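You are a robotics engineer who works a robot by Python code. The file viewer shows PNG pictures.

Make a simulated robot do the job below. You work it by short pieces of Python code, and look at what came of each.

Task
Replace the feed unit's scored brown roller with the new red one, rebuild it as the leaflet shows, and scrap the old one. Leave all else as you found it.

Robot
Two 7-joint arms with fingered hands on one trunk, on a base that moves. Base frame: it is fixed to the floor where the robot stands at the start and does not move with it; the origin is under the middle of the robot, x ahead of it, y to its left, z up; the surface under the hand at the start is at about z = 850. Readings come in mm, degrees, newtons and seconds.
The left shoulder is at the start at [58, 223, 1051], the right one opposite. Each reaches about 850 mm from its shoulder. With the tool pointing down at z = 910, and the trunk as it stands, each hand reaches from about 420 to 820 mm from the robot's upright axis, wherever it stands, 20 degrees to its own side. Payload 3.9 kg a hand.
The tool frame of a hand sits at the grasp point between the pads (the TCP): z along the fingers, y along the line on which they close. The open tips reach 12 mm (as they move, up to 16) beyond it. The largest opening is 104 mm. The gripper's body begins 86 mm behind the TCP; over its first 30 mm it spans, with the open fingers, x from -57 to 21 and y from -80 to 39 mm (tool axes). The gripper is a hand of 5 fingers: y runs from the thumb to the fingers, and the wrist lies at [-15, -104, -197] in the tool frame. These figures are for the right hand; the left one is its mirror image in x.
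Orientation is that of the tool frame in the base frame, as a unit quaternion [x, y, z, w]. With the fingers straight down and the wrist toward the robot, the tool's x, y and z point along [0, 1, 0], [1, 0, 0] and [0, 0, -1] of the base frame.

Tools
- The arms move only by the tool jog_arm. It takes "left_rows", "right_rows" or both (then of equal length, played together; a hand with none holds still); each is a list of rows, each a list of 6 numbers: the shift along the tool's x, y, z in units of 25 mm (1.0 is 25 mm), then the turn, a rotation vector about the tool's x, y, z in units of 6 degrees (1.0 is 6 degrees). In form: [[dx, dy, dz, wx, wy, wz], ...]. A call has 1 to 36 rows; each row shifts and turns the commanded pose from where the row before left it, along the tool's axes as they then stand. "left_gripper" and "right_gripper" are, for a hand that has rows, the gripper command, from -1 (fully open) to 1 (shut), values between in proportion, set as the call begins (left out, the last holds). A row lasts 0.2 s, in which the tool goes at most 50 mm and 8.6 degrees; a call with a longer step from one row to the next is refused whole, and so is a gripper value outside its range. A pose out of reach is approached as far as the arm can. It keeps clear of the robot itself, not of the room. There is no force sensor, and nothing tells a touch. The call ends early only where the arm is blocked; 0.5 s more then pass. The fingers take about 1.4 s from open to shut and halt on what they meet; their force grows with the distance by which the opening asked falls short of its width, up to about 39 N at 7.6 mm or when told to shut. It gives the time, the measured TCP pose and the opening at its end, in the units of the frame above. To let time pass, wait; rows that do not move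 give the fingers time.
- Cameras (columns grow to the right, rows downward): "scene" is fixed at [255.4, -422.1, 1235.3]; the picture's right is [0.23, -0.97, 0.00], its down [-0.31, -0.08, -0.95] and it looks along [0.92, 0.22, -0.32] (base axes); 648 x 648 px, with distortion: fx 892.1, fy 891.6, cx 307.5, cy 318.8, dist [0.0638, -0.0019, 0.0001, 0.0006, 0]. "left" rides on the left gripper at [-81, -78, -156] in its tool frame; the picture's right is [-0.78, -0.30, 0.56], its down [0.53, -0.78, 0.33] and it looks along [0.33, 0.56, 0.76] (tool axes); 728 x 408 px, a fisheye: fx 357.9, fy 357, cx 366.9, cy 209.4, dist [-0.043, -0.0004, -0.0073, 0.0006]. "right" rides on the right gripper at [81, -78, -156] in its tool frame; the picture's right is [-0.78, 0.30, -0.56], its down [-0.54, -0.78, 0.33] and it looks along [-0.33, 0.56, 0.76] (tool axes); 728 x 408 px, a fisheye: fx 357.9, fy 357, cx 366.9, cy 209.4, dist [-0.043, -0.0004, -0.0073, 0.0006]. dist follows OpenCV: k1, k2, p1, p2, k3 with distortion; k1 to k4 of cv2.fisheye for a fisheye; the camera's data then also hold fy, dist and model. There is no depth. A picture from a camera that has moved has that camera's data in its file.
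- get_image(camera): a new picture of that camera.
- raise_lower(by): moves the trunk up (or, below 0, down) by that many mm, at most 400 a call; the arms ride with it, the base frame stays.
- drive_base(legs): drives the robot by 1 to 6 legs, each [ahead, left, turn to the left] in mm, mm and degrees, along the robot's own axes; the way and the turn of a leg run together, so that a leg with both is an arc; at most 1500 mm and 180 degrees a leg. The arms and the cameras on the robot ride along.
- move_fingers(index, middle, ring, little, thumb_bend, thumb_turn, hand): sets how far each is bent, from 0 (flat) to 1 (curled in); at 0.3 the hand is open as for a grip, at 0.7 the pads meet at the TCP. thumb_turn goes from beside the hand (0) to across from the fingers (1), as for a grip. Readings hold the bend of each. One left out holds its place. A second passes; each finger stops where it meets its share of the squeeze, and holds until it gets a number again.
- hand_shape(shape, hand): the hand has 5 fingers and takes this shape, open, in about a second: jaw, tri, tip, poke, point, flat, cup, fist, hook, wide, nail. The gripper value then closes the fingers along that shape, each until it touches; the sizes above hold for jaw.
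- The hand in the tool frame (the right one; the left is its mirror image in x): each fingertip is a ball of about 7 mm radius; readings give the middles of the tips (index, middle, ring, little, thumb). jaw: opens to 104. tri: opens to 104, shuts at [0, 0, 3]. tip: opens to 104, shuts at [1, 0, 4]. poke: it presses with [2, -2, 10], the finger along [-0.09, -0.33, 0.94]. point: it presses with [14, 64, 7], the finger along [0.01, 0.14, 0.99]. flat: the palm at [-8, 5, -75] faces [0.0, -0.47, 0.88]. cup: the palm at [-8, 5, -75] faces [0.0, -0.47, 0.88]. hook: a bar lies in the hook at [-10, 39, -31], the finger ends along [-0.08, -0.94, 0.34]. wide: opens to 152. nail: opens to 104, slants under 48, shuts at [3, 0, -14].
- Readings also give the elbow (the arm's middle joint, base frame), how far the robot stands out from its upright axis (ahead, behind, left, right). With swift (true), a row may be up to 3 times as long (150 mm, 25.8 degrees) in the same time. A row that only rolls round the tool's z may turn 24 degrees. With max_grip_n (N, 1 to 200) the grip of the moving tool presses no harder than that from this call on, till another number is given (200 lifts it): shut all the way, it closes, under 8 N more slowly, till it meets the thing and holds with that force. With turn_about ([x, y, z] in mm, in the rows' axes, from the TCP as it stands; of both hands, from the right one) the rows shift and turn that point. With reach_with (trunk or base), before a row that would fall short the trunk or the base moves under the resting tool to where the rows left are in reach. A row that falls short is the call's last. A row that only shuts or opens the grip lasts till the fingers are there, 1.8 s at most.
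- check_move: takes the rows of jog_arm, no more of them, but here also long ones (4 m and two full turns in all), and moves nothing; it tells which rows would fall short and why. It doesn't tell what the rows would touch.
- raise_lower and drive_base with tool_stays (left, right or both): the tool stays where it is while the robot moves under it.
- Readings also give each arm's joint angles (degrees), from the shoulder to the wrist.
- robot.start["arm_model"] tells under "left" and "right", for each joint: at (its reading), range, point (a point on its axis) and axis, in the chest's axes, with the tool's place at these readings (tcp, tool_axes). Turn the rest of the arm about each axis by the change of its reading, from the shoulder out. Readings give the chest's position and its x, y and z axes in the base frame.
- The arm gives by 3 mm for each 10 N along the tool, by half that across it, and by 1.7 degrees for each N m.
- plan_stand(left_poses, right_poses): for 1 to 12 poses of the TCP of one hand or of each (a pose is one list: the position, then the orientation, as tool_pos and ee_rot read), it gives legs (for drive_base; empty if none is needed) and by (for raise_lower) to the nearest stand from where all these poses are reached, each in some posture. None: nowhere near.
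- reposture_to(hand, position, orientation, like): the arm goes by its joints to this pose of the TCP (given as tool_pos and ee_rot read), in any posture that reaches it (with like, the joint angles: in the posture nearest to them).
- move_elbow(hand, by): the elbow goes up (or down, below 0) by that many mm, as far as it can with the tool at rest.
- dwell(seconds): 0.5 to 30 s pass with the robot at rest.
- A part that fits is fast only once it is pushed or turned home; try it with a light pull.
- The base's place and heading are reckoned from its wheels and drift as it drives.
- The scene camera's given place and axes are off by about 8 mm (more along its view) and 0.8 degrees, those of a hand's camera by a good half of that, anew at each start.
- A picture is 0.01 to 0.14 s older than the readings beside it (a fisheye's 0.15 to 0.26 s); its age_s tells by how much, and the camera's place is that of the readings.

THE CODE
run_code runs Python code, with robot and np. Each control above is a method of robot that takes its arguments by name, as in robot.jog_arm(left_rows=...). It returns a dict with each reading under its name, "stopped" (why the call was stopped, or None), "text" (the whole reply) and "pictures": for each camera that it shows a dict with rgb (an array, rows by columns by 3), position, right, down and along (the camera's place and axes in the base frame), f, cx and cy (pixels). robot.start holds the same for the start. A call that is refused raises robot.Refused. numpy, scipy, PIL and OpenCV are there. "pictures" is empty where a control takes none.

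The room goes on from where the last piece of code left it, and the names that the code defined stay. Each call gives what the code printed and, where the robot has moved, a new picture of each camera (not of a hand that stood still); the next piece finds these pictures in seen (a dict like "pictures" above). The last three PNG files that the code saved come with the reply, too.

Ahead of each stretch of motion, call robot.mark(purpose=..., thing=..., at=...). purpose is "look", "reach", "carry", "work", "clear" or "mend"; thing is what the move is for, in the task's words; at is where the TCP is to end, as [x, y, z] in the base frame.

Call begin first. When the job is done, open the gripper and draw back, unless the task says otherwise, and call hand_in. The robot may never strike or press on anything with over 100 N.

Request:
begin()

```text
The code runs in /workdir/runs/start0.
t: 0.0
left_tool_pos: [449.7, 229.1, 1009.8]
left_ee_rot: [0.707, 0.707, -0.001, -0.001]
left_finger_gap: 103.5
left_shape: jaw
left_bend: [0.3, 0.3, 0.3, 0.3, 0.3, 0.97]
left_fingertips: [[-6.0, 58.1, 2.4], [10.8, 59.2, 4.0], [27.3, 59.9, -0.3], [42.8, 56.2, -19.2], [-0.1, -59.0, 2.4]]
left_joint angles: [84.2, 48.6, -35.4, 125.3, 67.9, -115.3, 55.6]
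left_elbow: [281.1, 461.2, 1009.8]
right_tool_pos: [582.3, -207.7, 1009.7]
right_ee_rot: [0.707, 0.707, 0.0, -0.001]
right_finger_gap: 103.4
right_shape: jaw
right_bend: [0.3, 0.3, 0.3, 0.3, 0.3, 0.97]
right_fingertips: [[6.2, 57.4, 3.0], [-11.4, 58.8, 4.5], [-27.2, 58.1, 0.0], [-43.0, 56.8, -18.6], [-0.3, -59.0, 2.2]]
right_joint angles: [95.8, 40.3, -54.7, 97.1, -119.3, 98.8, -135.1]
right_elbow: [315.5, -422.7, 1044.4]
trunk travel left (down, up): [-175.0, 216.0]
robot x, y, heading: [1.6, 3.3, 0.0]
stands out: [659.0, 423.0, 540.0, 502.0]
chest position: [20.3, 1.0, 1057.6]
chest axes: [[0.9857, 0.0, -0.1687], [0.0, 1.0, -0.0002], [0.1687, 0.0002, 0.9857]]
at 0 s; pictures: scene, right, left
```

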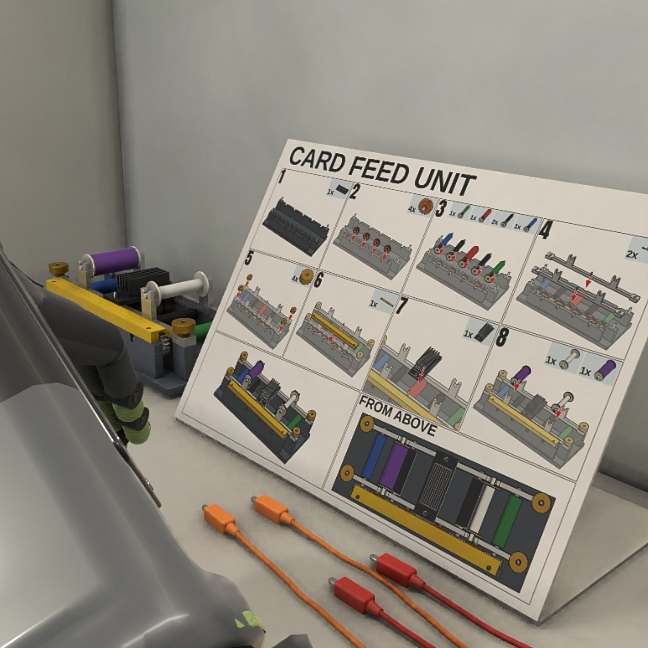

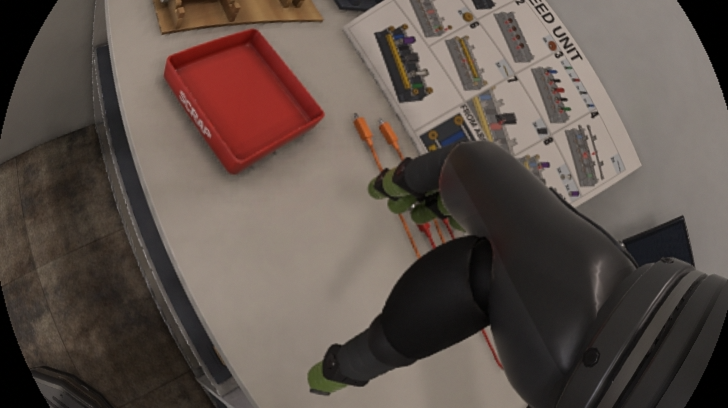

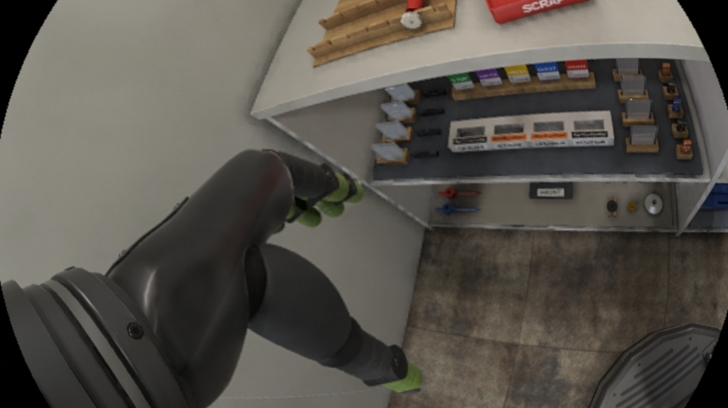

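```python
from PIL import Image
import cv2, json
print(robot.start.keys())
for k,v in robot.start['pictures'].items():
    print(k,{kk:(vv if kk!='rgb' else vv.shape) for kk,vv in v.items()})
print(robot.start['arm_model'])
def crop(rgb,box,s,name):
    im=Image.fromarray(rgb).crop(box)
    im=im.resize((int(im.width*s),int(im.height*s)),Image.LANCZOS)
    im.save(name)
S=robot.start['pictures']['scene']['rgb']
crop(S,(200,130,648,400),3,'a.png')
crop(S,(170,300,648,630),3,'b.png')
crop(S,(20,220,240,420),5,'c.png')
```

```text
dict_keys(['stopped', 'text', 't', 'left_tool_pos', 'left_ee_rot', 'left_finger_gap', 'left_shape', 'left_bend', 'left_fingertips', 'left_joint angles', 'left_elbow', 'right_tool_pos', 'right_ee_rot', 'right_finger_gap', 'right_shape', 'right_bend', 'right_fingertips', 'right_joint angles', 'right_elbow', 'trunk travel left (down, up)', 'robot x, y, heading', 'stands out', 'chest position', 'chest axes', 'pictures', 'arm_model'])
scene {'position': array([ 255.4, -422.1, 1235.3]), 'right': array([ 0.2343, -0.9722,  0.    ]), 'down': array([-0.3139, -0.0757, -0.9464]), 'along': array([ 0.9201,  0.2217, -0.3229]), 'f': 892.1, 'cx': 307.5, 'cy': 318.8, 'fy': 891.6, 'dist': array([ 0.0638, -0.0019,  0.0001,  0.0006,  0.    ]), 'model': 'radial', 'age_s': 0.101, 'rgb': (648, 648, 3)}
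right {'position': array([ 505.5, -127.1, 1166. ]), 'right': array([ 0.298 , -0.7756,  0.5566]), 'down': array([-0.7776, -0.5355, -0.3297]), 'along': array([ 0.5537, -0.3345, -0.7626]), 'f': 357.9, 'cx': 366.9, 'cy': 209.4, 'fy': 357.0, 'dist': array([-0.043 , -0.0004, -0.0073,  0.0006]), 'model': 'fisheye', 'age_s': 0.226, 'rgb': (408, 728, 3)}
left {'position': array([ 372.5,  147. , 1166.4]), 'right': array([-0.2972, -0.7765, -0.5558]), 'down': array([-0.7773,  0.5347, -0.3314]), 'along': array([ 0.5545,  0.3335, -0.7624]), 'f': 357.9, 'cx': 366.9, 'cy': 209.4, 'fy': 357.0, 'dist': array([-0.043 , -0.0004, -0.0073,  0.0006]), 'model': 'fisheye', 'age_s': 0.185, 'rgb': (408, 728, 3)}
{'left': {'at': [84.18, 48.64, -35.39, 125.33, 67.94, -115.28, 55.62], 'range': [[-66.0, 170.0], [-23.0, 147.0], [-147.0, 147.0], [2.0, 144.0], [-164.0, 164.0], [-115.0, 115.0], [-172.0, 172.0]], 'point': [[37.7, 153.4, 0.4], [37.6, 222.9, 0.4], [102.3, 296.6, -6.0], [263.3, 461.1, -5.7], [283.7, 396.7, 66.4], [291.7, 243.2, 203.0], [331.7, 243.2, 165.3]], 'axis': [[0.0, -1.0, -0.0002], [0.0993, -0.0002, 0.9951], [-0.6575, -0.7506, 0.0655], [0.5514, -0.5385, -0.6372], [-0.0387, 0.7464, -0.6644], [-0.5653, -0.5646, -0.6014], [-0.7286, -0.0002, 0.685]], 'slides': [False, False, False, False, False, False, False], 'tcp': [428.1, 228.3, 26.3], 'tool_axes': [[0.0, 1.0, 0.0003], [0.9855, 0.0, 0.1696], [0.1696, 0.0003, -0.9855]]}, 'right': {'at': [95.77, 40.35, -54.71, 97.14, -119.29, 98.77, -135.09], 'range': [[-66.0, 170.0], [-23.0, 147.0], [-147.0, 147.0], [2.0, 144.0], [-164.0, 164.0], [-115.0, 115.0], [-172.0, 172.0]], 'point': [[37.7, -153.7, 0.3], [37.7, -223.2, 0.3], [112.2, -286.9, 8.0], [295.4, -422.9, 38.5], [347.2, -366.7, 101.1], [423.0, -223.2, 227.4], [463.0, -223.2, 189.7]], 'axis':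 [[0.0, -1.0, -0.0002], [0.1027, 0.0002, -0.9947], [0.7581, -0.6474, 0.0781], [-0.4558, -0.4405, 0.7734], [0.3684, 0.6976, 0.6144], [-0.4837, 0.7083, -0.5142], [0.7285, 0.0002, -0.6851]], 'slides': [False, False, False, False, False, False, False], 'tcp': [559.3, -208.2, 50.7], 'tool_axes': [[-0.0001, 1.0, 0.0001], [0.9855, 0.0001, 0.1695], [0.1695, 0.0002, -0.9855]]}}
at 0 s; pictures: a.png, b.png, c.png
```

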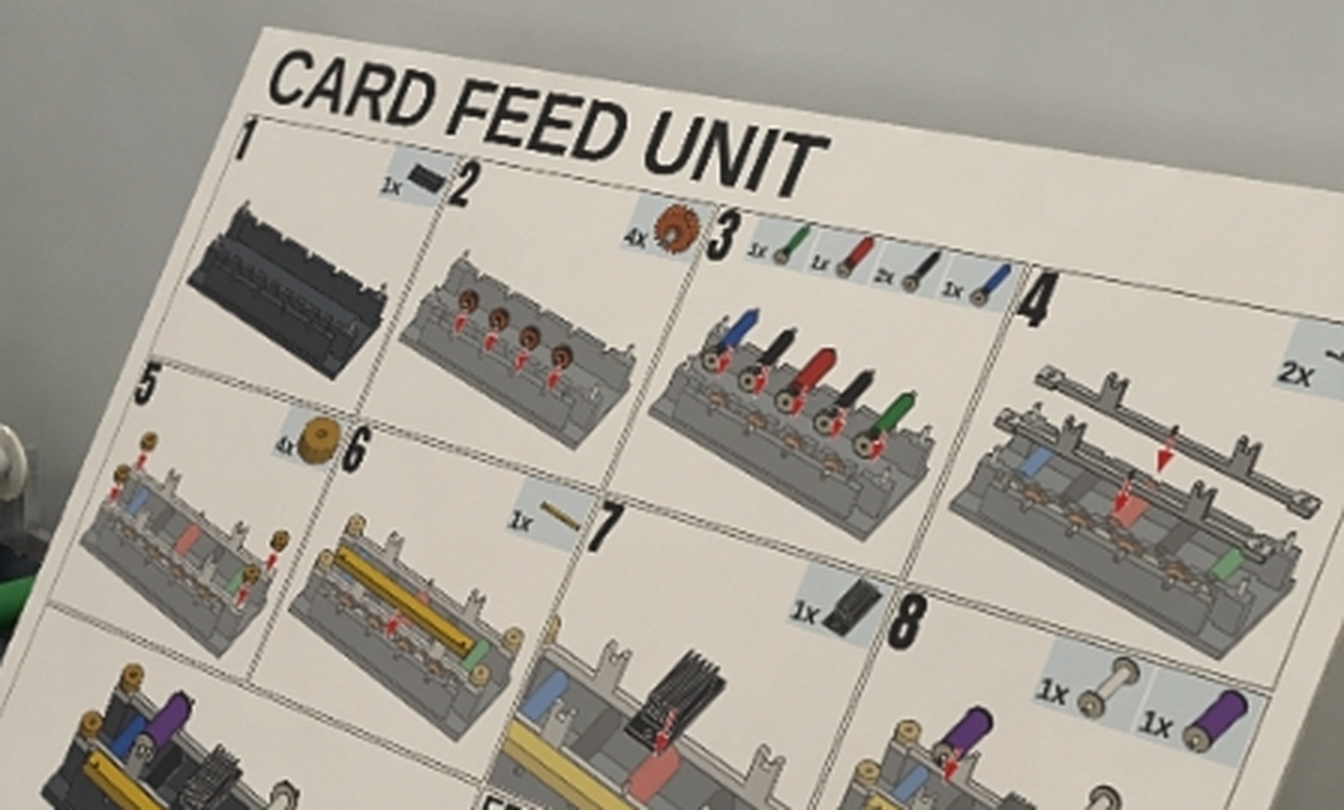

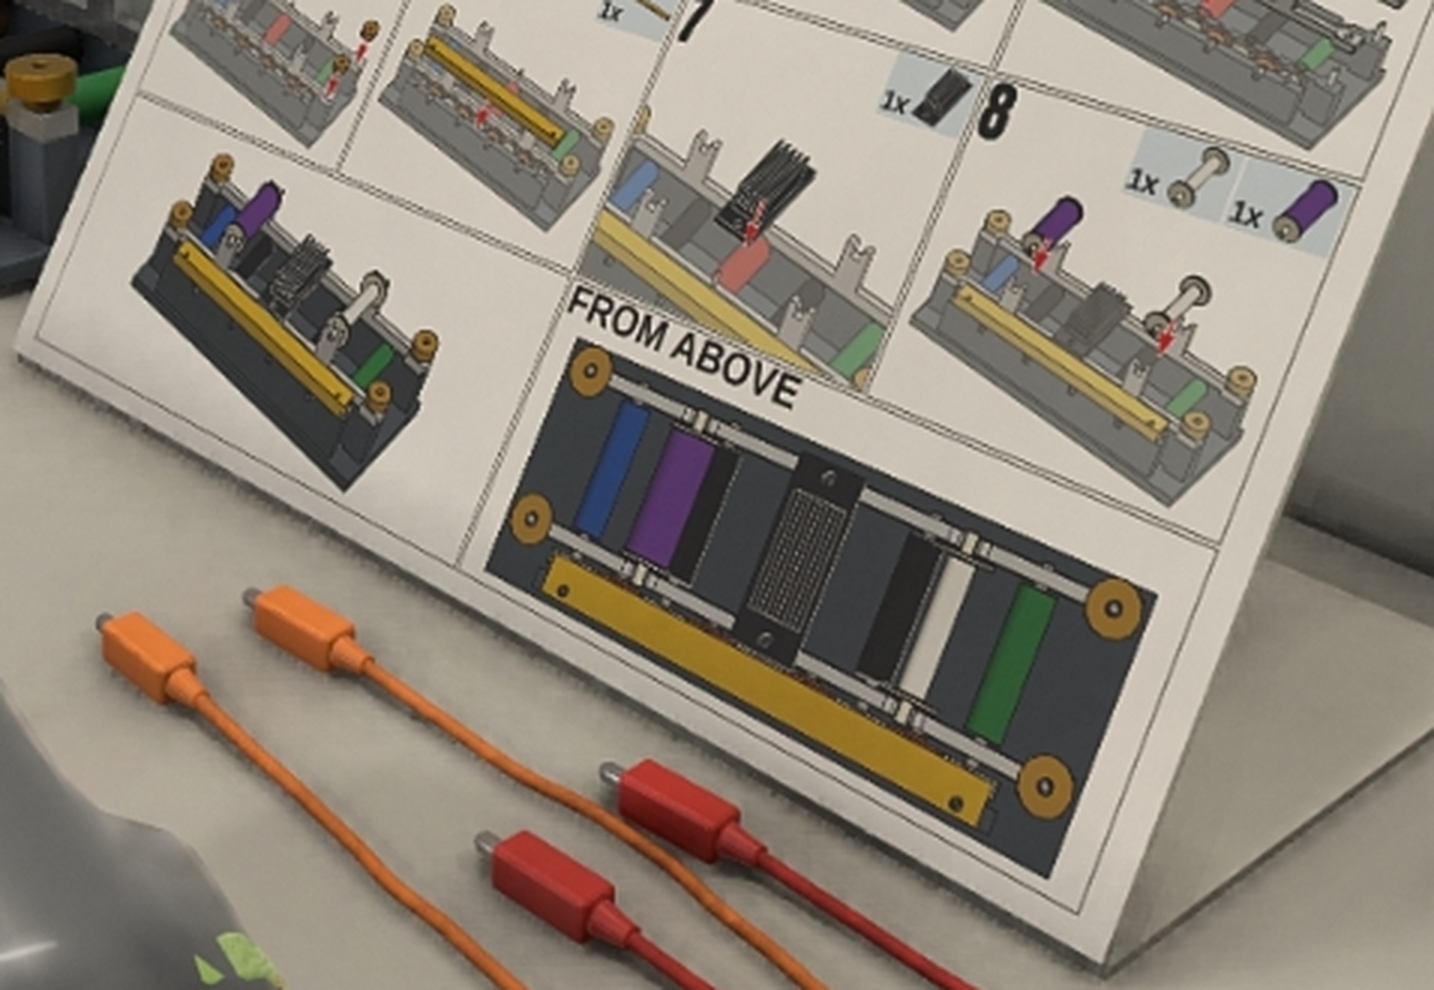

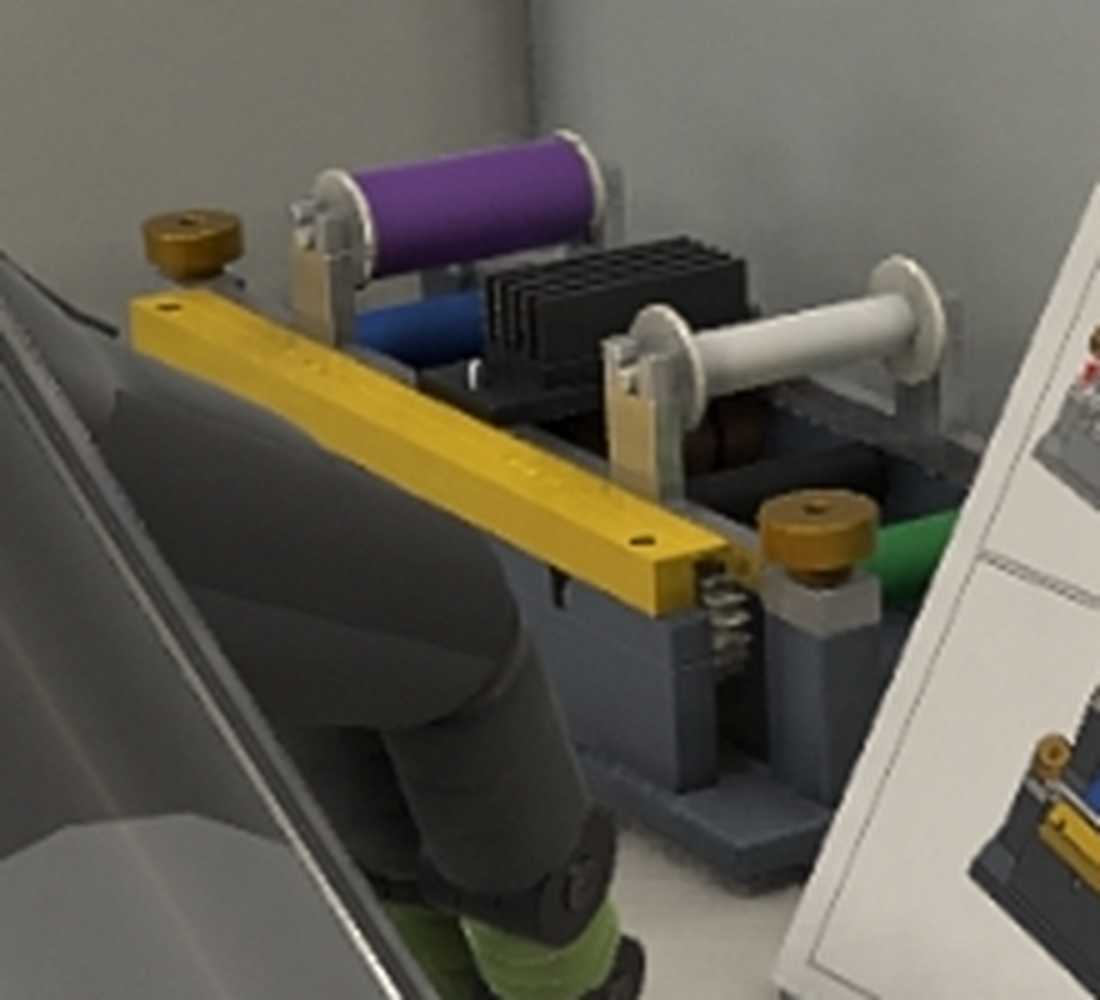

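```python
from scipy.spatial.transform import Rotation as Rot
P0=robot.start['pictures']
crop(P0['right']['rgb'],(0,0,728,408),2,'a.png')
crop(P0['left']['rgb'],(0,0,728,408),2,'b.png')
def Kmat(p): return np.array([[p['f'],0,p['cx']],[0,p['fy'],p['cy']],[0,0,1.]])
def Rcam(p): return np.stack([p['right'],p['down'],p['along']],1)
def ray(p,u,v):
    pt=np.array([[[u,v]]],float)
    if p['model']=='fisheye':
        x=(u-p['cx'])/p['f']; y=(v-p['cy'])/p['fy']; td=np.hypot(x,y); k=p['dist']
        th=td
        for i in range(20):
            f=th*(1+k[0]*th**2+k[1]*th**4+k[2]*th**6+k[3]*th**8)-td
            df=1+3*k[0]*th**2+5*k[1]*th**4+7*k[2]*th**6+9*k[3]*th**8
            th-=f/df
        d=np.array([x/td*np.sin(th),y/td*np.sin(th),np.cos(th)]) if td>1e-9 else np.array([0,0,1.])
    else:
        q=cv2.undistortPoints(pt,Kmat(p),np.array(p['dist']))[0,0]
        d=np.array([q[0],q[1],1.])
    d=Rcam(p)@d
    return d/np.linalg.norm(d)
def proj(p,X):
    X=np.atleast_2d(np.array(X,float))
    c=(X-p['position'])@Rcam(p)
    if p['model']=='fisheye':
        r=np.hypot(c[:,0],c[:,1]); th=np.arctan2(r,c[:,2]); k=p['dist']
        td=th*(1+k[0]*th**2+k[1]*th**4+k[2]*th**6+k[3]*th**8)
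        s=td/np.maximum(r,1e-9)
        return np.stack([p['cx']+p['f']*c[:,0]*s,p['cy']+p['fy']*c[:,1]*s],1)
    else:
        x=c[:,0]/c[:,2]; y=c[:,1]/c[:,2]; k=p['dist']; r2=x*x+y*y
        rad=1+k[0]*r2+k[1]*r2**2+k[4]*r2**3
        xd=x*rad+2*k[2]*x*y+k[3]*(r2+2*x*x); yd=y*rad+k[2]*(r2+2*y*y)+2*k[3]*x*y
        return np.stack([p['cx']+p['f']*xd,p['cy']+p['fy']*yd],1)
def onz(p,u,v,z):
    d=ray(p,u,v); t=(z-p['position'][2])/d[2]; return p['position']+t*d
def tri(obs):
    A=np.zeros((3,3));b=np.zeros(3)
    for p,u,v in obs:
        d=ray(p,u,v);M=np.eye(3)-np.outer(d,d);A+=M;b+=M@p['position']
    X=np.linalg.solve(A,b)
    return X,[np.round(proj(p,X)[0]-[u,v],1) for p,u,v in obs]
np.set_printoptions(precision=1,suppress=True)
sc=P0['scene']
print('leaflet corners',onz(sc,176,420,850),onz(sc,538,622,850))
print('unit base corner',onz(sc,169,397,850))
print('plug',onz(sc,218,523,855),onz(P0['right'],363,130,855))
print('plug2',onz(sc,270,512,855),onz(P0['right'],388,134,855))
print('leaf corner r',onz(P0['right'],344,27,850))
for uv in [(165,65),(257,30),(324,114),(232,170)]: print('tray',onz(P0['right'],*uv,875))
for uv in [(160,33),(323,20)]: print('rack',onz(P0['right'],*uv,850))
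for uv in [(314,66),(454,27),(411,19),(251,115),(490,20)]: print('left',uv,onz(P0['left'],*uv,850))
print(tri([(sc,218,520),(P0['right'],363,130)]))
print(tri([(sc,176,420),(P0['right'],344,27)]))
```

```text
leaflet corners [1016.9 -103.   850. ] [ 781.  -453.3  850. ]
unit base corner [1068.5  -74.8  850. ]
plug [ 837.7 -209.2  855. ] [ 831.1 -218.7  855. ]
plug2 [ 863.  -244.6  855. ] [ 854.6 -252.7  855. ]
leaf corner r [1007.  -113.8  850. ]
tray [722.4  13.3 875. ]
tray [846.3 -31.4 875. ]
tray [ 793.  -162.7  875. ]
tray [ 667.  -115.1  875. ]
rack [776.1  67.5 850. ]
rack [987.3 -80.7 850. ]
left (314, 66) [931.4 281.7 850. ]
left (454, 27) [777.4  61.8 850. ]
left (411, 19) [858.3  98.7 850. ]
left (251, 115) [956.7 447.4 850. ]
left (490, 20) [746.6  17.  850. ]
(array([ 818.7, -215.5,  868.5]), [array([-0.8,  1.6]), array([ 0.9, -0.6])])
(array([ 987.9, -114.7,  863.4]), [array([-0.5,  1.1]), array([ 0.6, -0.4])])
at 0 s; pictures: a.png, b.png
```

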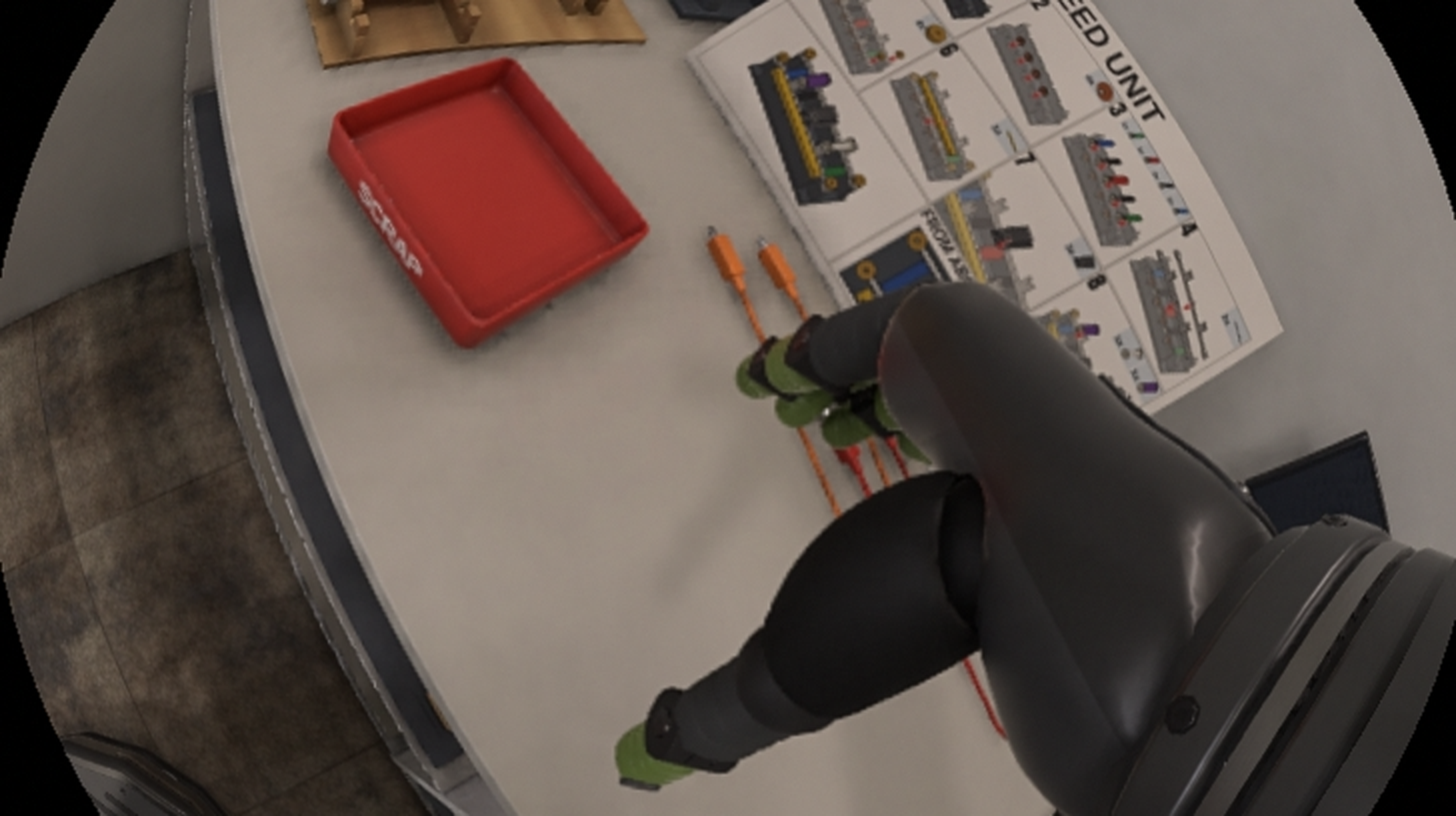

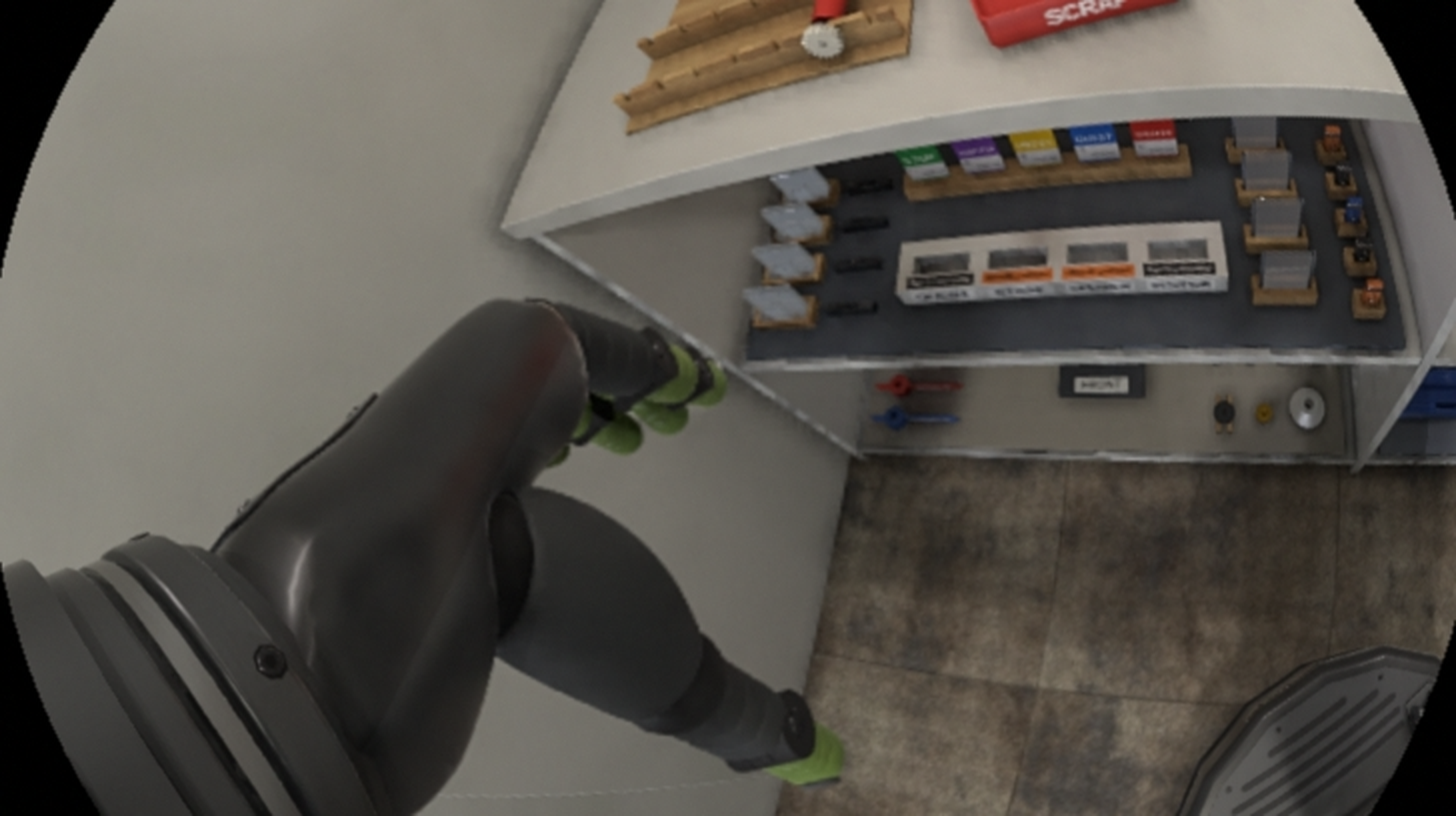

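```python
def ortho(p,z,x0,x1,y0,y1,res,R=None,O=None):
    # image up = +x, image left = +y  (in frame R,O)
    xs=np.arange(x1,x0,-res); ys=np.arange(y1,y0,-res)
    X,Y=np.meshgrid(xs,ys,indexing='ij')
    P=np.stack([X.ravel(),Y.ravel(),np.full(X.size,z,float)],1)
    if R is not None: P=P@R.T+O
    uv=proj(p,P).astype(np.float32)
    c=(P-p['position'])@Rcam(p)
    bad=c[:,2]<0.2*np.linalg.norm(c,axis=1)
    uv[bad]=-100
    return cv2.remap(p['rgb'],uv[:,0].reshape(X.shape),uv[:,1].reshape(X.shape),cv2.INTER_CUBIC)
a=ortho(P0['right'],850,200,1400,-700,700,1.5)
b=ortho(P0['left'],850,200,1400,-700,700,1.5)
c=ortho(P0['scene'],850,200,1400,-700,700,1.5)
m=np.where(a.sum(2,keepdims=True)>0,a,b)
m[:, :int(650/1.5)]=np.where(b.sum(2,keepdims=True)>0,b,a)[:, :int(650/1.5)]
for im in (m,c):
    for x in range(200,1401,200):
        cv2.line(im,(0,int((1400-x)/1.5)),(1000,int((1400-x)/1.5)),(0,255,255),1); cv2.putText(im,str(x),(2,int((1400-x)/1.5)-2),0,0.5,(255,255,0))
    for y in range(-600,701,200):
        cv2.line(im,(int((700-y)/1.5),0),(int((700-y)/1.5),1000),(0,255,255),1); cv2.putText(im,str(y),(int((700-y)/1.5),12),0,0.5,(255,255,0))
Image.fromarray(m).save('a.png');Image.fromarray(c).save('b.png')
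L=P0['left'];Rr=P0['right']
for uv in [(251,113),(400,68),(500,50),(600,44),(700,46)]: print('edge L',onz(L,*uv,850))
for uv in [(108,60),(130,170),(180,290),(255,405)]: print('edge R',onz(Rr,*uv,850))
for uv in [(426,230),(410,300),(390,405),(430,229),(550,231),(680,233)]: print('floor',onz(L,*uv,0))
for uv in [(251,113),(300,3)]: print('wall',onz(L,*uv,850))
```

```text
edge L [963.  446.8 850. ]
edge L [771.5 161.3 850. ]
edge L [687.8  42.4 850. ]
edge L [608.8 -61.3 850. ]
edge L [ 524.7 -185.3  850. ]
edge R [702.7  87.5 850. ]
edge R [618.6 -28.8 850. ]
edge R [ 552.2 -129.6  850. ]
edge R [ 488.8 -232.5  850. ]
floor [985.3 460.4   0. ]
floor [771.7 625.9   0. ]
floor [429.6 851.    0. ]
floor [979.7 444.6   0. ]
floor [724.6  69.4   0. ]
floor [ 445.  -329.7    0. ]
wall [963.  446.8 850. ]
wall [1242.3  254.5  850. ]
at 0 s; pictures: a.png, b.png
```

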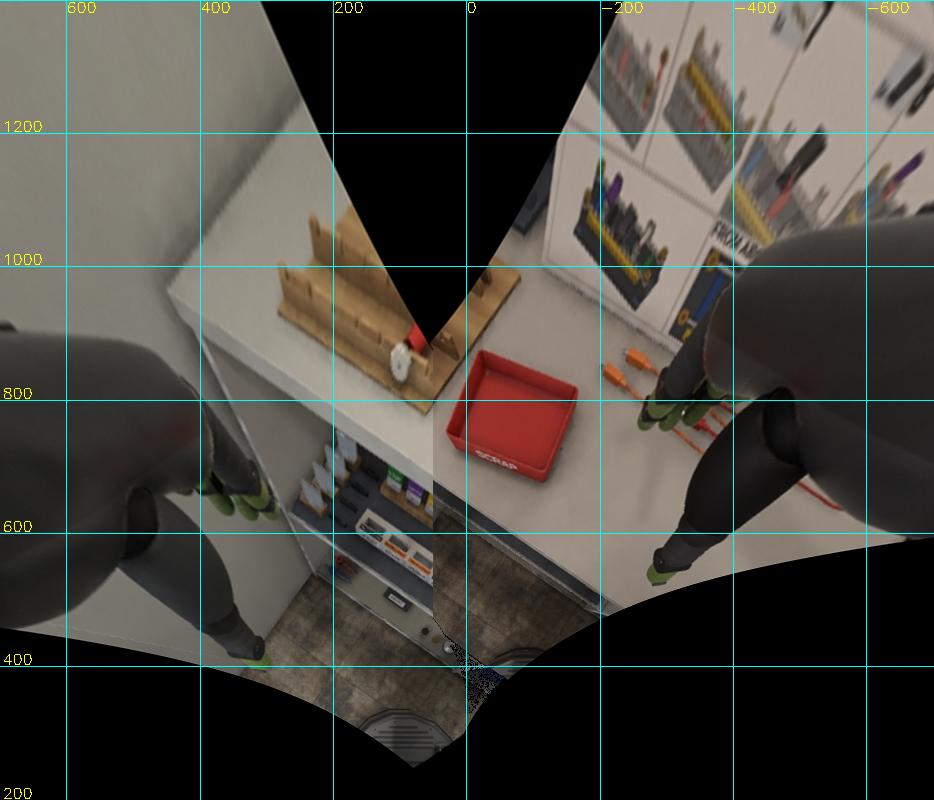

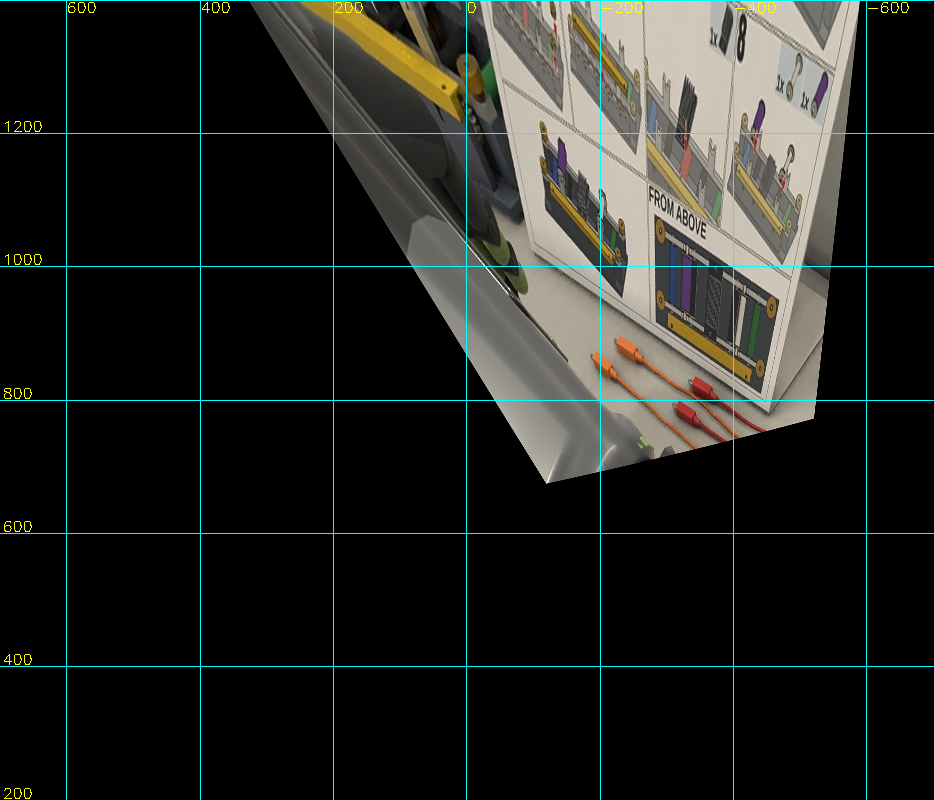

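```python
th=np.radians(-34.9)
RT=Rot.from_euler('z',th).as_matrix()
def toT(X): return np.array(X)@RT
def toB(U): return np.array(U,float)@RT.T
S=sc['rgb']
src=np.float32([[288,139],[176,420],[538,622]])
# top right is out of the picture: use panel lines for the homography
crop(S,(205,240,335,365),8,'a.png')
crop(S,(500,205,648,365),7,'b.png')
crop(S,(325,385,565,605),5,'c.png')
for n,uv,z in [('base corner',(169,397),850),('near nut',(183,322),925),('far nut',(59,265),925),('guard r',(148,328),915),('guard l',(54,281),915),('leafL',(176,420),850),('leafR',(538,622),850)]:
    print(n,toT(onz(sc,*uv,z)))
for uv in [(590,482),(648,520)]: print('backwall',toT(onz(sc,*uv,850)))
for uv in [(595,411),(620,355),(680,325),(728,325)]: print('base',[onz(L,*uv,z) for z in (150,250,300)])
```

```text
base corner [919.2 550.  850. ]
near nut [948.  560.6 925. ]
far nut [956.1 857.4 925. ]
guard r [924.7 593.5 915. ]
guard l [932.2 825.6 915. ]
leafL [893.  497.3 850. ]
leafR [899.9  75.1 850. ]
backwall [1092.7  155.3  850. ]
backwall [1073.2   91.9  850. ]
base [array([143.8, 184.6, 150. ]), array([166.3, 180.9, 250. ]), array([177.6, 179.1, 300. ])]
base [array([254.9,  63.1, 150. ]), array([266.4,  71.4, 250. ]), array([272.2,  75.5, 300. ])]
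base [array([ 216.6, -135. ,  150. ]), array([ 231.9, -107.3,  250. ]), array([239.6, -93.4, 300. ])]
base [array([  96.7, -291.5,  150. ]), array([ 123.8, -248.3,  250. ]), array([ 137.4, -226.8,  300. ])]
at 0 s; pictures: a.png, b.png, c.png
```

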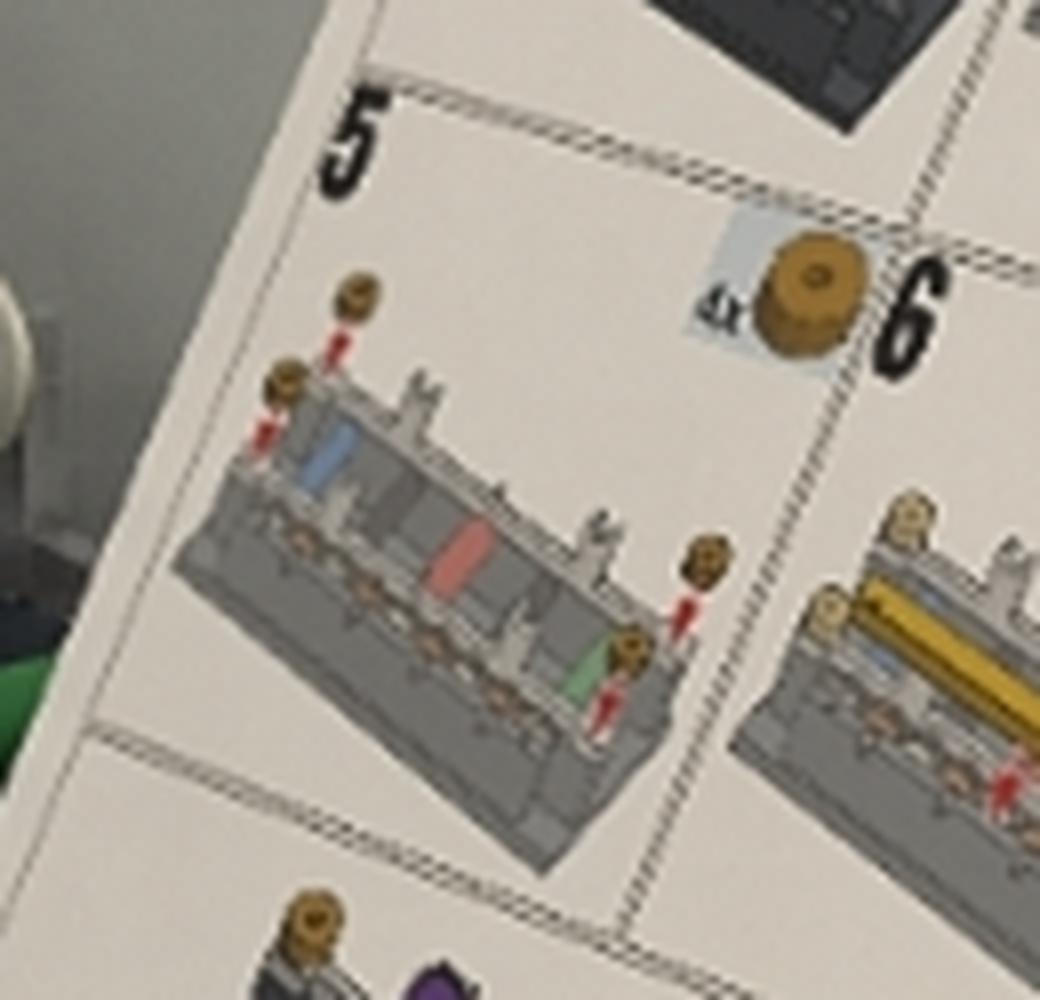

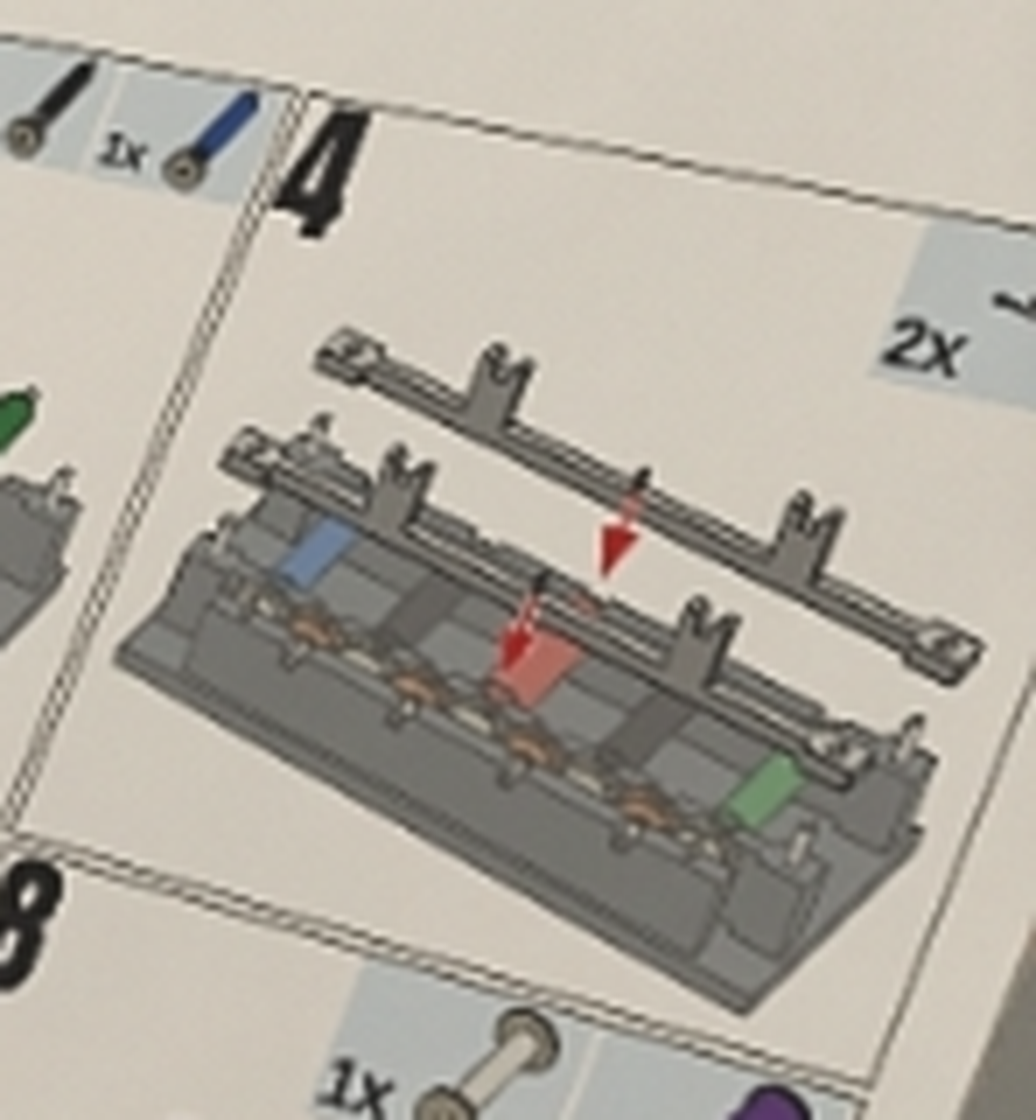

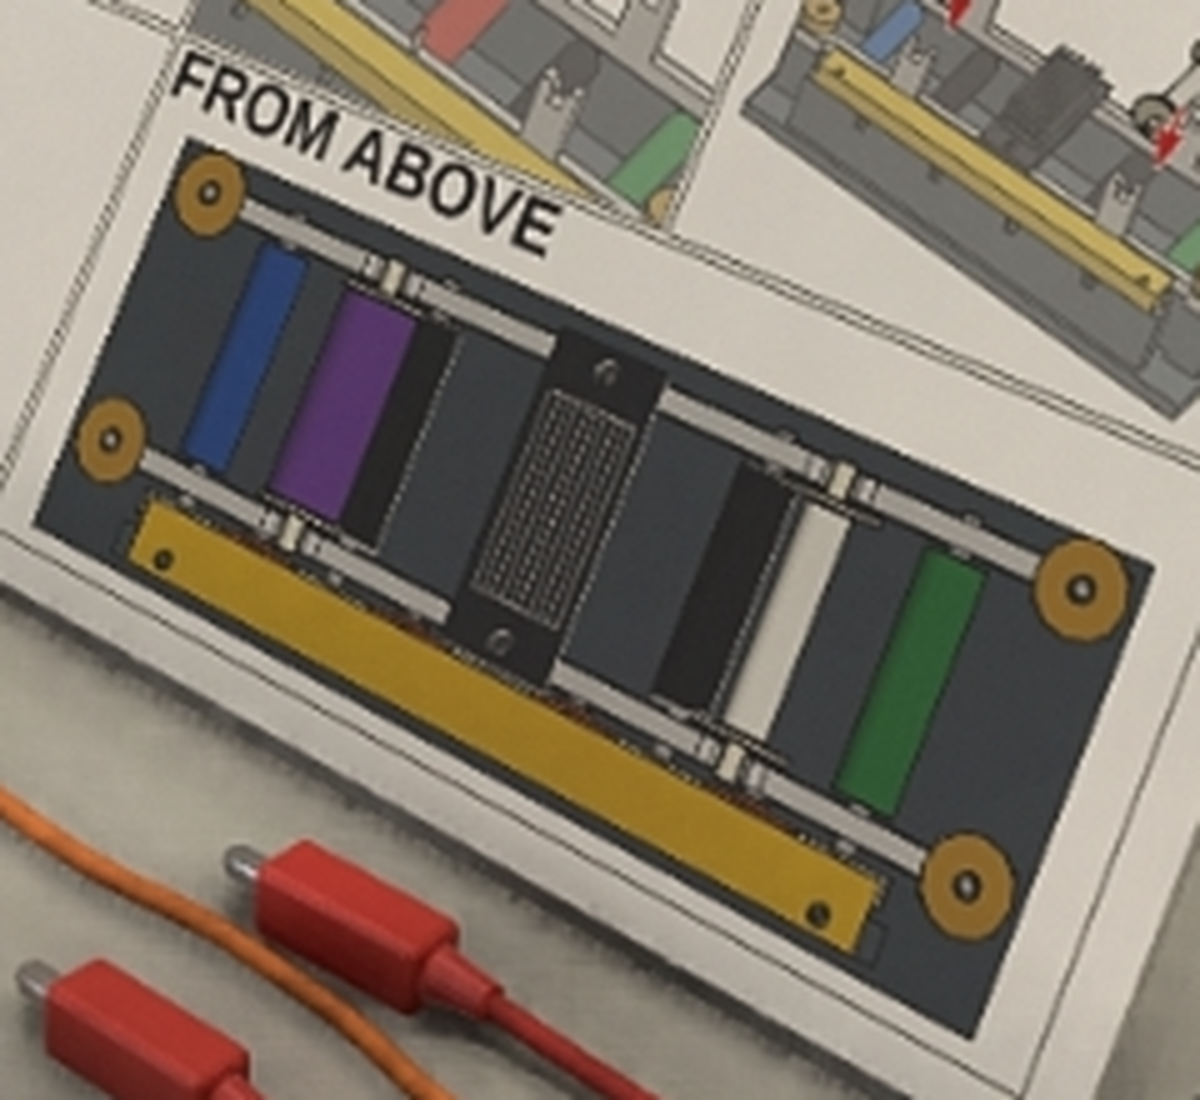

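```python
def onplaneT(p,u,v,ax,val):
    d=toT(ray(p,u,v)); o=toT(p['position']); t=(val-o[ax])/d[ax]; return o+t*d
print('leaf top left',onplaneT(sc,288,139,1,490))
X,e=tri([(sc,176,420),(Rr,344,27)]);print(toT(X),e)
print('leaf top right', onplaneT(Rr,641,166,1,75), onplaneT(Rr,641,166,1,85))
AM=robot.start['arm_model']
def fk(side,q):
    m=AM[side]; dq=np.radians(np.array(q)-np.array(m['at']))
    R=np.eye(3); t=np.zeros(3); pts=[]; axs=[]
    for i in range(7):
        a=np.array(m['axis'][i]); a=a/np.linalg.norm(a); p=np.array(m['point'][i])
        pts.append(R@p+t); axs.append(R@a)
        Ri=Rot.from_rotvec(a*dq[i]).as_matrix()
        t=t+R@(p-Ri@p); R=R@Ri
    return R@np.array(m['tcp'])+t, R@np.array(m['tool_axes']).T, np.array(pts), np.array(axs)
st=robot.start
Cp=np.array(st['chest position']); CR=np.array(st['chest axes']).T
for s in ('left','right'):
    p,R,pts,_=fk(s,st[s+'_joint angles']); print(s,CR@p+Cp,st[s+'_tool_pos'],(CR@R).round(2),pts@CR.T+Cp)
from scipy.optimize import least_squares
def ik(side,p,R,q0,Cp,CR,w=0.02,elb=None):
    rg=np.array(AM[side]['range'])
    pc=CR.T@(np.array(p)-Cp); Rc=CR.T@R
    def f(q):
        a,b,pts,_=fk(side,q)
        r=[a-pc,Rot.from_matrix(Rc.T@b).as_rotvec()*300,w*(q-np.array(q0))]
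        if elb is not None: r.append([0.05*((CR@pts[3]+Cp)[2]-elb)])
        return np.concatenate(r)
    q=least_squares(f,np.clip(q0,rg[:,0]+2.1,rg[:,1]-2.1),bounds=(rg[:,0]+2,rg[:,1]-2)).x
    r=f(q); return q,np.linalg.norm(r[:6]),fk(side,q)[2]@CR.T+Cp
RA=np.array([[0,1,0],[1,0,0],[0,0,-1.]]).T
def RyawT(yaw): return Rot.from_euler('z',yaw,degrees=True).as_matrix()@RA
def chestT(u0,v0,h):
    Rz=Rot.from_euler('z',h,degrees=True).as_matrix()
    return Rz@(Cp-[1.6,3.3,0])+[u0,v0,0],Rz@CR
poses={'purple':([985,770,945],90),'white':([985,630,945],90),'roller':([985,700,900],90),'guard':([920,700,910],0),'railB':([1025,700,910],0),'nutBL':([1025,845,925],30),'nutBR':([1025,555,925],0),'nutFR':([940,555,925],0),'newroll':([680,560,890],90),'tray':([663,372,900],90),'rackA':([640,650,880],0)}
for u0,v0,h in [(240,450,35),(240,500,45),(240,520,60),(240,450,60)]:
    c,r=chestT(u0,v0,h); print('stand',u0,v0,h)
    for n,(p,y) in poses.items():
        q,e,pts=ik('right',p,RyawT(y),st['right_joint angles'],c,r); print('  ',n,q,round(e,1),pts[3])
```

```text
leaf top left [1036.5  490.  1116.7]
[875.8 471.2 863.4] [array([-0.5,  1.1]), array([ 0.6, -0.4])]
leaf top right [1021.6   75.  1110.7] [ 973.    85.  1115.7]
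left [ 446.9  229.2 1011.4] [449.7, 229.1, 1009.8] [[ 0.  1.  0.]
 [ 1.  0.  0.]
 [ 0.  0. -1.]] [[  57.5  154.4 1051.6]
 [  57.4  223.9 1051.6]
 [ 120.2  297.6 1034.4]
 [ 279.1  461.9 1007.5]
 [ 311.3  397.6 1075.2]
 [ 342.2  244.1 1208.5]
 [ 375.3  244.1 1164.6]]
right [ 580.2 -207.  1013.5] [582.3, -207.7, 1009.7] [[-0.  1.  0.]
 [ 1.  0. -0.]
 [-0.  0. -1.]] [[  57.5 -152.7 1051.6]
 [  57.5 -222.2 1051.6]
 [ 132.3 -285.8 1046.7]
 [ 318.1 -421.7 1045.9]
 [ 379.7 -365.5 1098.9]
 [ 475.7 -222.  1210.7]
 [ 508.8 -222.  1166.8]]
stand 240 450 35
   purple [ 116.8   27.4 -112.3   70.2  -90.    36.9 -170. ] 158.6 [ 728.3  352.6 1132.9]
   white [ 127.6   42.8 -124.7   87.9  -90.    33.5 -170. ] 157.2 [ 722.2  255.2 1159.6]
   roller [ 120.1   34.1 -123.6   79.1  -90.    28.9 -170. ] 148.5 [ 731.1  311.3 1139.6]
   guard [  94.    18.6  -66.9   62.2 -140.9   94.4 -111.1] 0.0 [ 723.6  407.3 1028.5]
   railB [ 103.2    0.9  -68.6    7.4 -136.    68.  -135.3] 6.7 [ 675.   495.9 1079.5]
   nutBL [ 102.4   -4.4  -59.8    7.3 -131.4   53.6 -160.7] 72.2 [ 656.7  518.1 1077.9]
   nutBR [  93.8   35.5  -62.5   60.2 -136.7   86.  -128. ] 0.0 [ 742.6  311.7 1032.9]
   nutFR [  89.1   42.   -60.4   85.3 -136.1   98.2 -115.2] 0.0 [ 740.4  273.2 1014.7]
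   newroll [ 107.6   64.   -91.8  126.5  -90.3   55.8 -170. ] 5.0 [ 710.1  155.1 1073.5]
   tray [  34.8   52.3   18.4  142.   -80.5  113.  -170. ] 64.2 [648.4 139.7 882.8]
   rackA [ 105.1   20.3  -90.5  118.  -113.5  113.   -53. ] 0.0 [ 725.7  399.2 1081.7]
stand 240 500 45
   purple [ 124.9   47.1 -120.1   83.1  -90.    38.9 -170. ] 142.9 [ 754.   372.6 1143.4]
   white [ 146.4   59.4 -145.    99.1  -91.3   33.5 -170. ] 155.3 [ 728.2  278.9 1169.4]
   roller [ 135.    51.  -141.7   91.7  -90.    25.7 -170. ] 138.7 [ 744.3  336.3 1163.8]
   guard [  87.3   43.5  -60.7   86.1 -138.5  101.9 -107.2] 0.0 [ 763.5  403.5 1008.1]
   railB [  93.    37.6  -63.1   57.  -139.1   86.4 -122.8] 0.0 [ 761.1  439.4 1029.6]
   nutBL [ 103.9    9.6  -60.1    7.4 -128.2   60.5 -166.5] 12.5 [ 694.7  582.9 1086.3]
   nutBR [  86.5   60.9  -56.8   78.8 -132.1   88.9 -126.2] 0.0 [ 757.2  304.9 1023. ]
   nutFR [  83.2   67.5  -56.2  100.6 -128.9   97.3 -112.8] 0.0 [ 746.2  268.2 1022.7]
   newroll [  81.2   88.9  -62.1  139.8  -90.    61.  -170. ] 21.3 [ 688.7  167.  1052.8]
   tray [ 168.   117.  -104.5  142.   -61.8  110.4 -170. ] 105.4 [620.7 136.5 927.5]
   rackA [ 111.3   38.7  -96.   136.  -106.7  113.   -42.4] 0.0 [ 758.8  431.9 1104.1]
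stand 240 520 60
   purple [ 150.4   68.2 -145.    94.3  -91.1   42.2 -170. ] 135.2 [ 771.2  389.2 1143.7]
   white [   7.5  128.8  -29.2  110.5  -90.     7.1 -170. ] 158.4 [ 702.   346.3 1248.5]
   roller [ 150.4   78.6 -145.    99.8  -99.3   45.8 -170. ] 141.4 [ 769.8  348.9 1100.3]
   guard [  81.5   73.4  -58.   103.  -129.6  101.  -101.1] 0.0 [ 784.8  394.3 1027.6]
   railB [  84.1   68.   -57.5   78.1 -133.4   90.  -118. ] 0.0 [ 789.   424.8 1025.1]
   nutBL [  92.7   48.2  -57.8   52.6 -128.9   75.7 -150.9] 0.0 [ 780.3  539.1 1034.6]
   nutBR [  87.3   92.3  -65.6   91.  -120.6   82.1 -122.3] 0.0 [ 750.7  297.3 1058.6]
   nutFR [  91.    99.6  -69.4  111.5 -119.3   88.5 -110.2] 0.0 [ 728.5  262.7 1063.9]
   newroll [ 168.   118.5 -120.9  142.   -83.2   99.5 -170. ] 51.6 [698.5 270.9 916.4]
   tray [ 146.   127.9  -69.9  142.   -52.3  113.  -170. ] 133.8 [630.1 204.9 921.2]
   rackA [ 122.    56.2 -105.8  142.   -98.1  113.   -38.5] 39.2 [ 782.4  485.5 1122.3]
stand 240 450 60
   purple [ 135.4   61.6 -130.4   86.   -90.    41.9 -170. ] 130.5 [ 779.   370.4 1139.9]
   white [ 157.5   78.  -145.   100.1  -95.8   52.3 -170. ] 147.6 [ 766.7  275.1 1110.1]
   roller [ 144.2   68.7 -145.    93.9  -93.9   36.8 -170. ] 128.3 [ 775.9  325.2 1131.2]
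   guard [  83.6   60.1  -57.5   92.3 -135.9  104.  -102.5] 0.0 [ 789.   398.3 1013. ]
   railB [  88.7   55.8  -59.4   66.3 -138.4   90.3 -118.5] 0.0 [ 787.9  425.7 1023.9]
   nutBL [ 100.6   30.9  -61.7   24.5 -129.7   67.8 -157.8] 0.1 [ 740.9  560.2 1066.2]
   nutBR [  84.3   80.7  -59.2   86.1 -126.5   87.7 -119.7] 0.0 [ 775.8  285.9 1043.1]
   nutFR [  85.4   86.9  -62.3  106.6 -123.3   94.5 -106. ] 0.0 [ 764.   254.1 1052. ]
   newroll [ 131.7  105.8 -106.8  142.   -89.9   69.9 -170. ] 12.7 [ 712.4  176.2 1009. ]
   tray [ 157.9  125.   -87.4  142.   -60.8  113.  -170. ] 93.1 [660.1 167.1 905.9]
   rackA [ 117.2   49.5 -102.8  138.6 -102.6  113.   -35.6] 0.0 [ 777.2  456.4 1116.3]
at 0 s; pictures: none, as the robot has not moved
```

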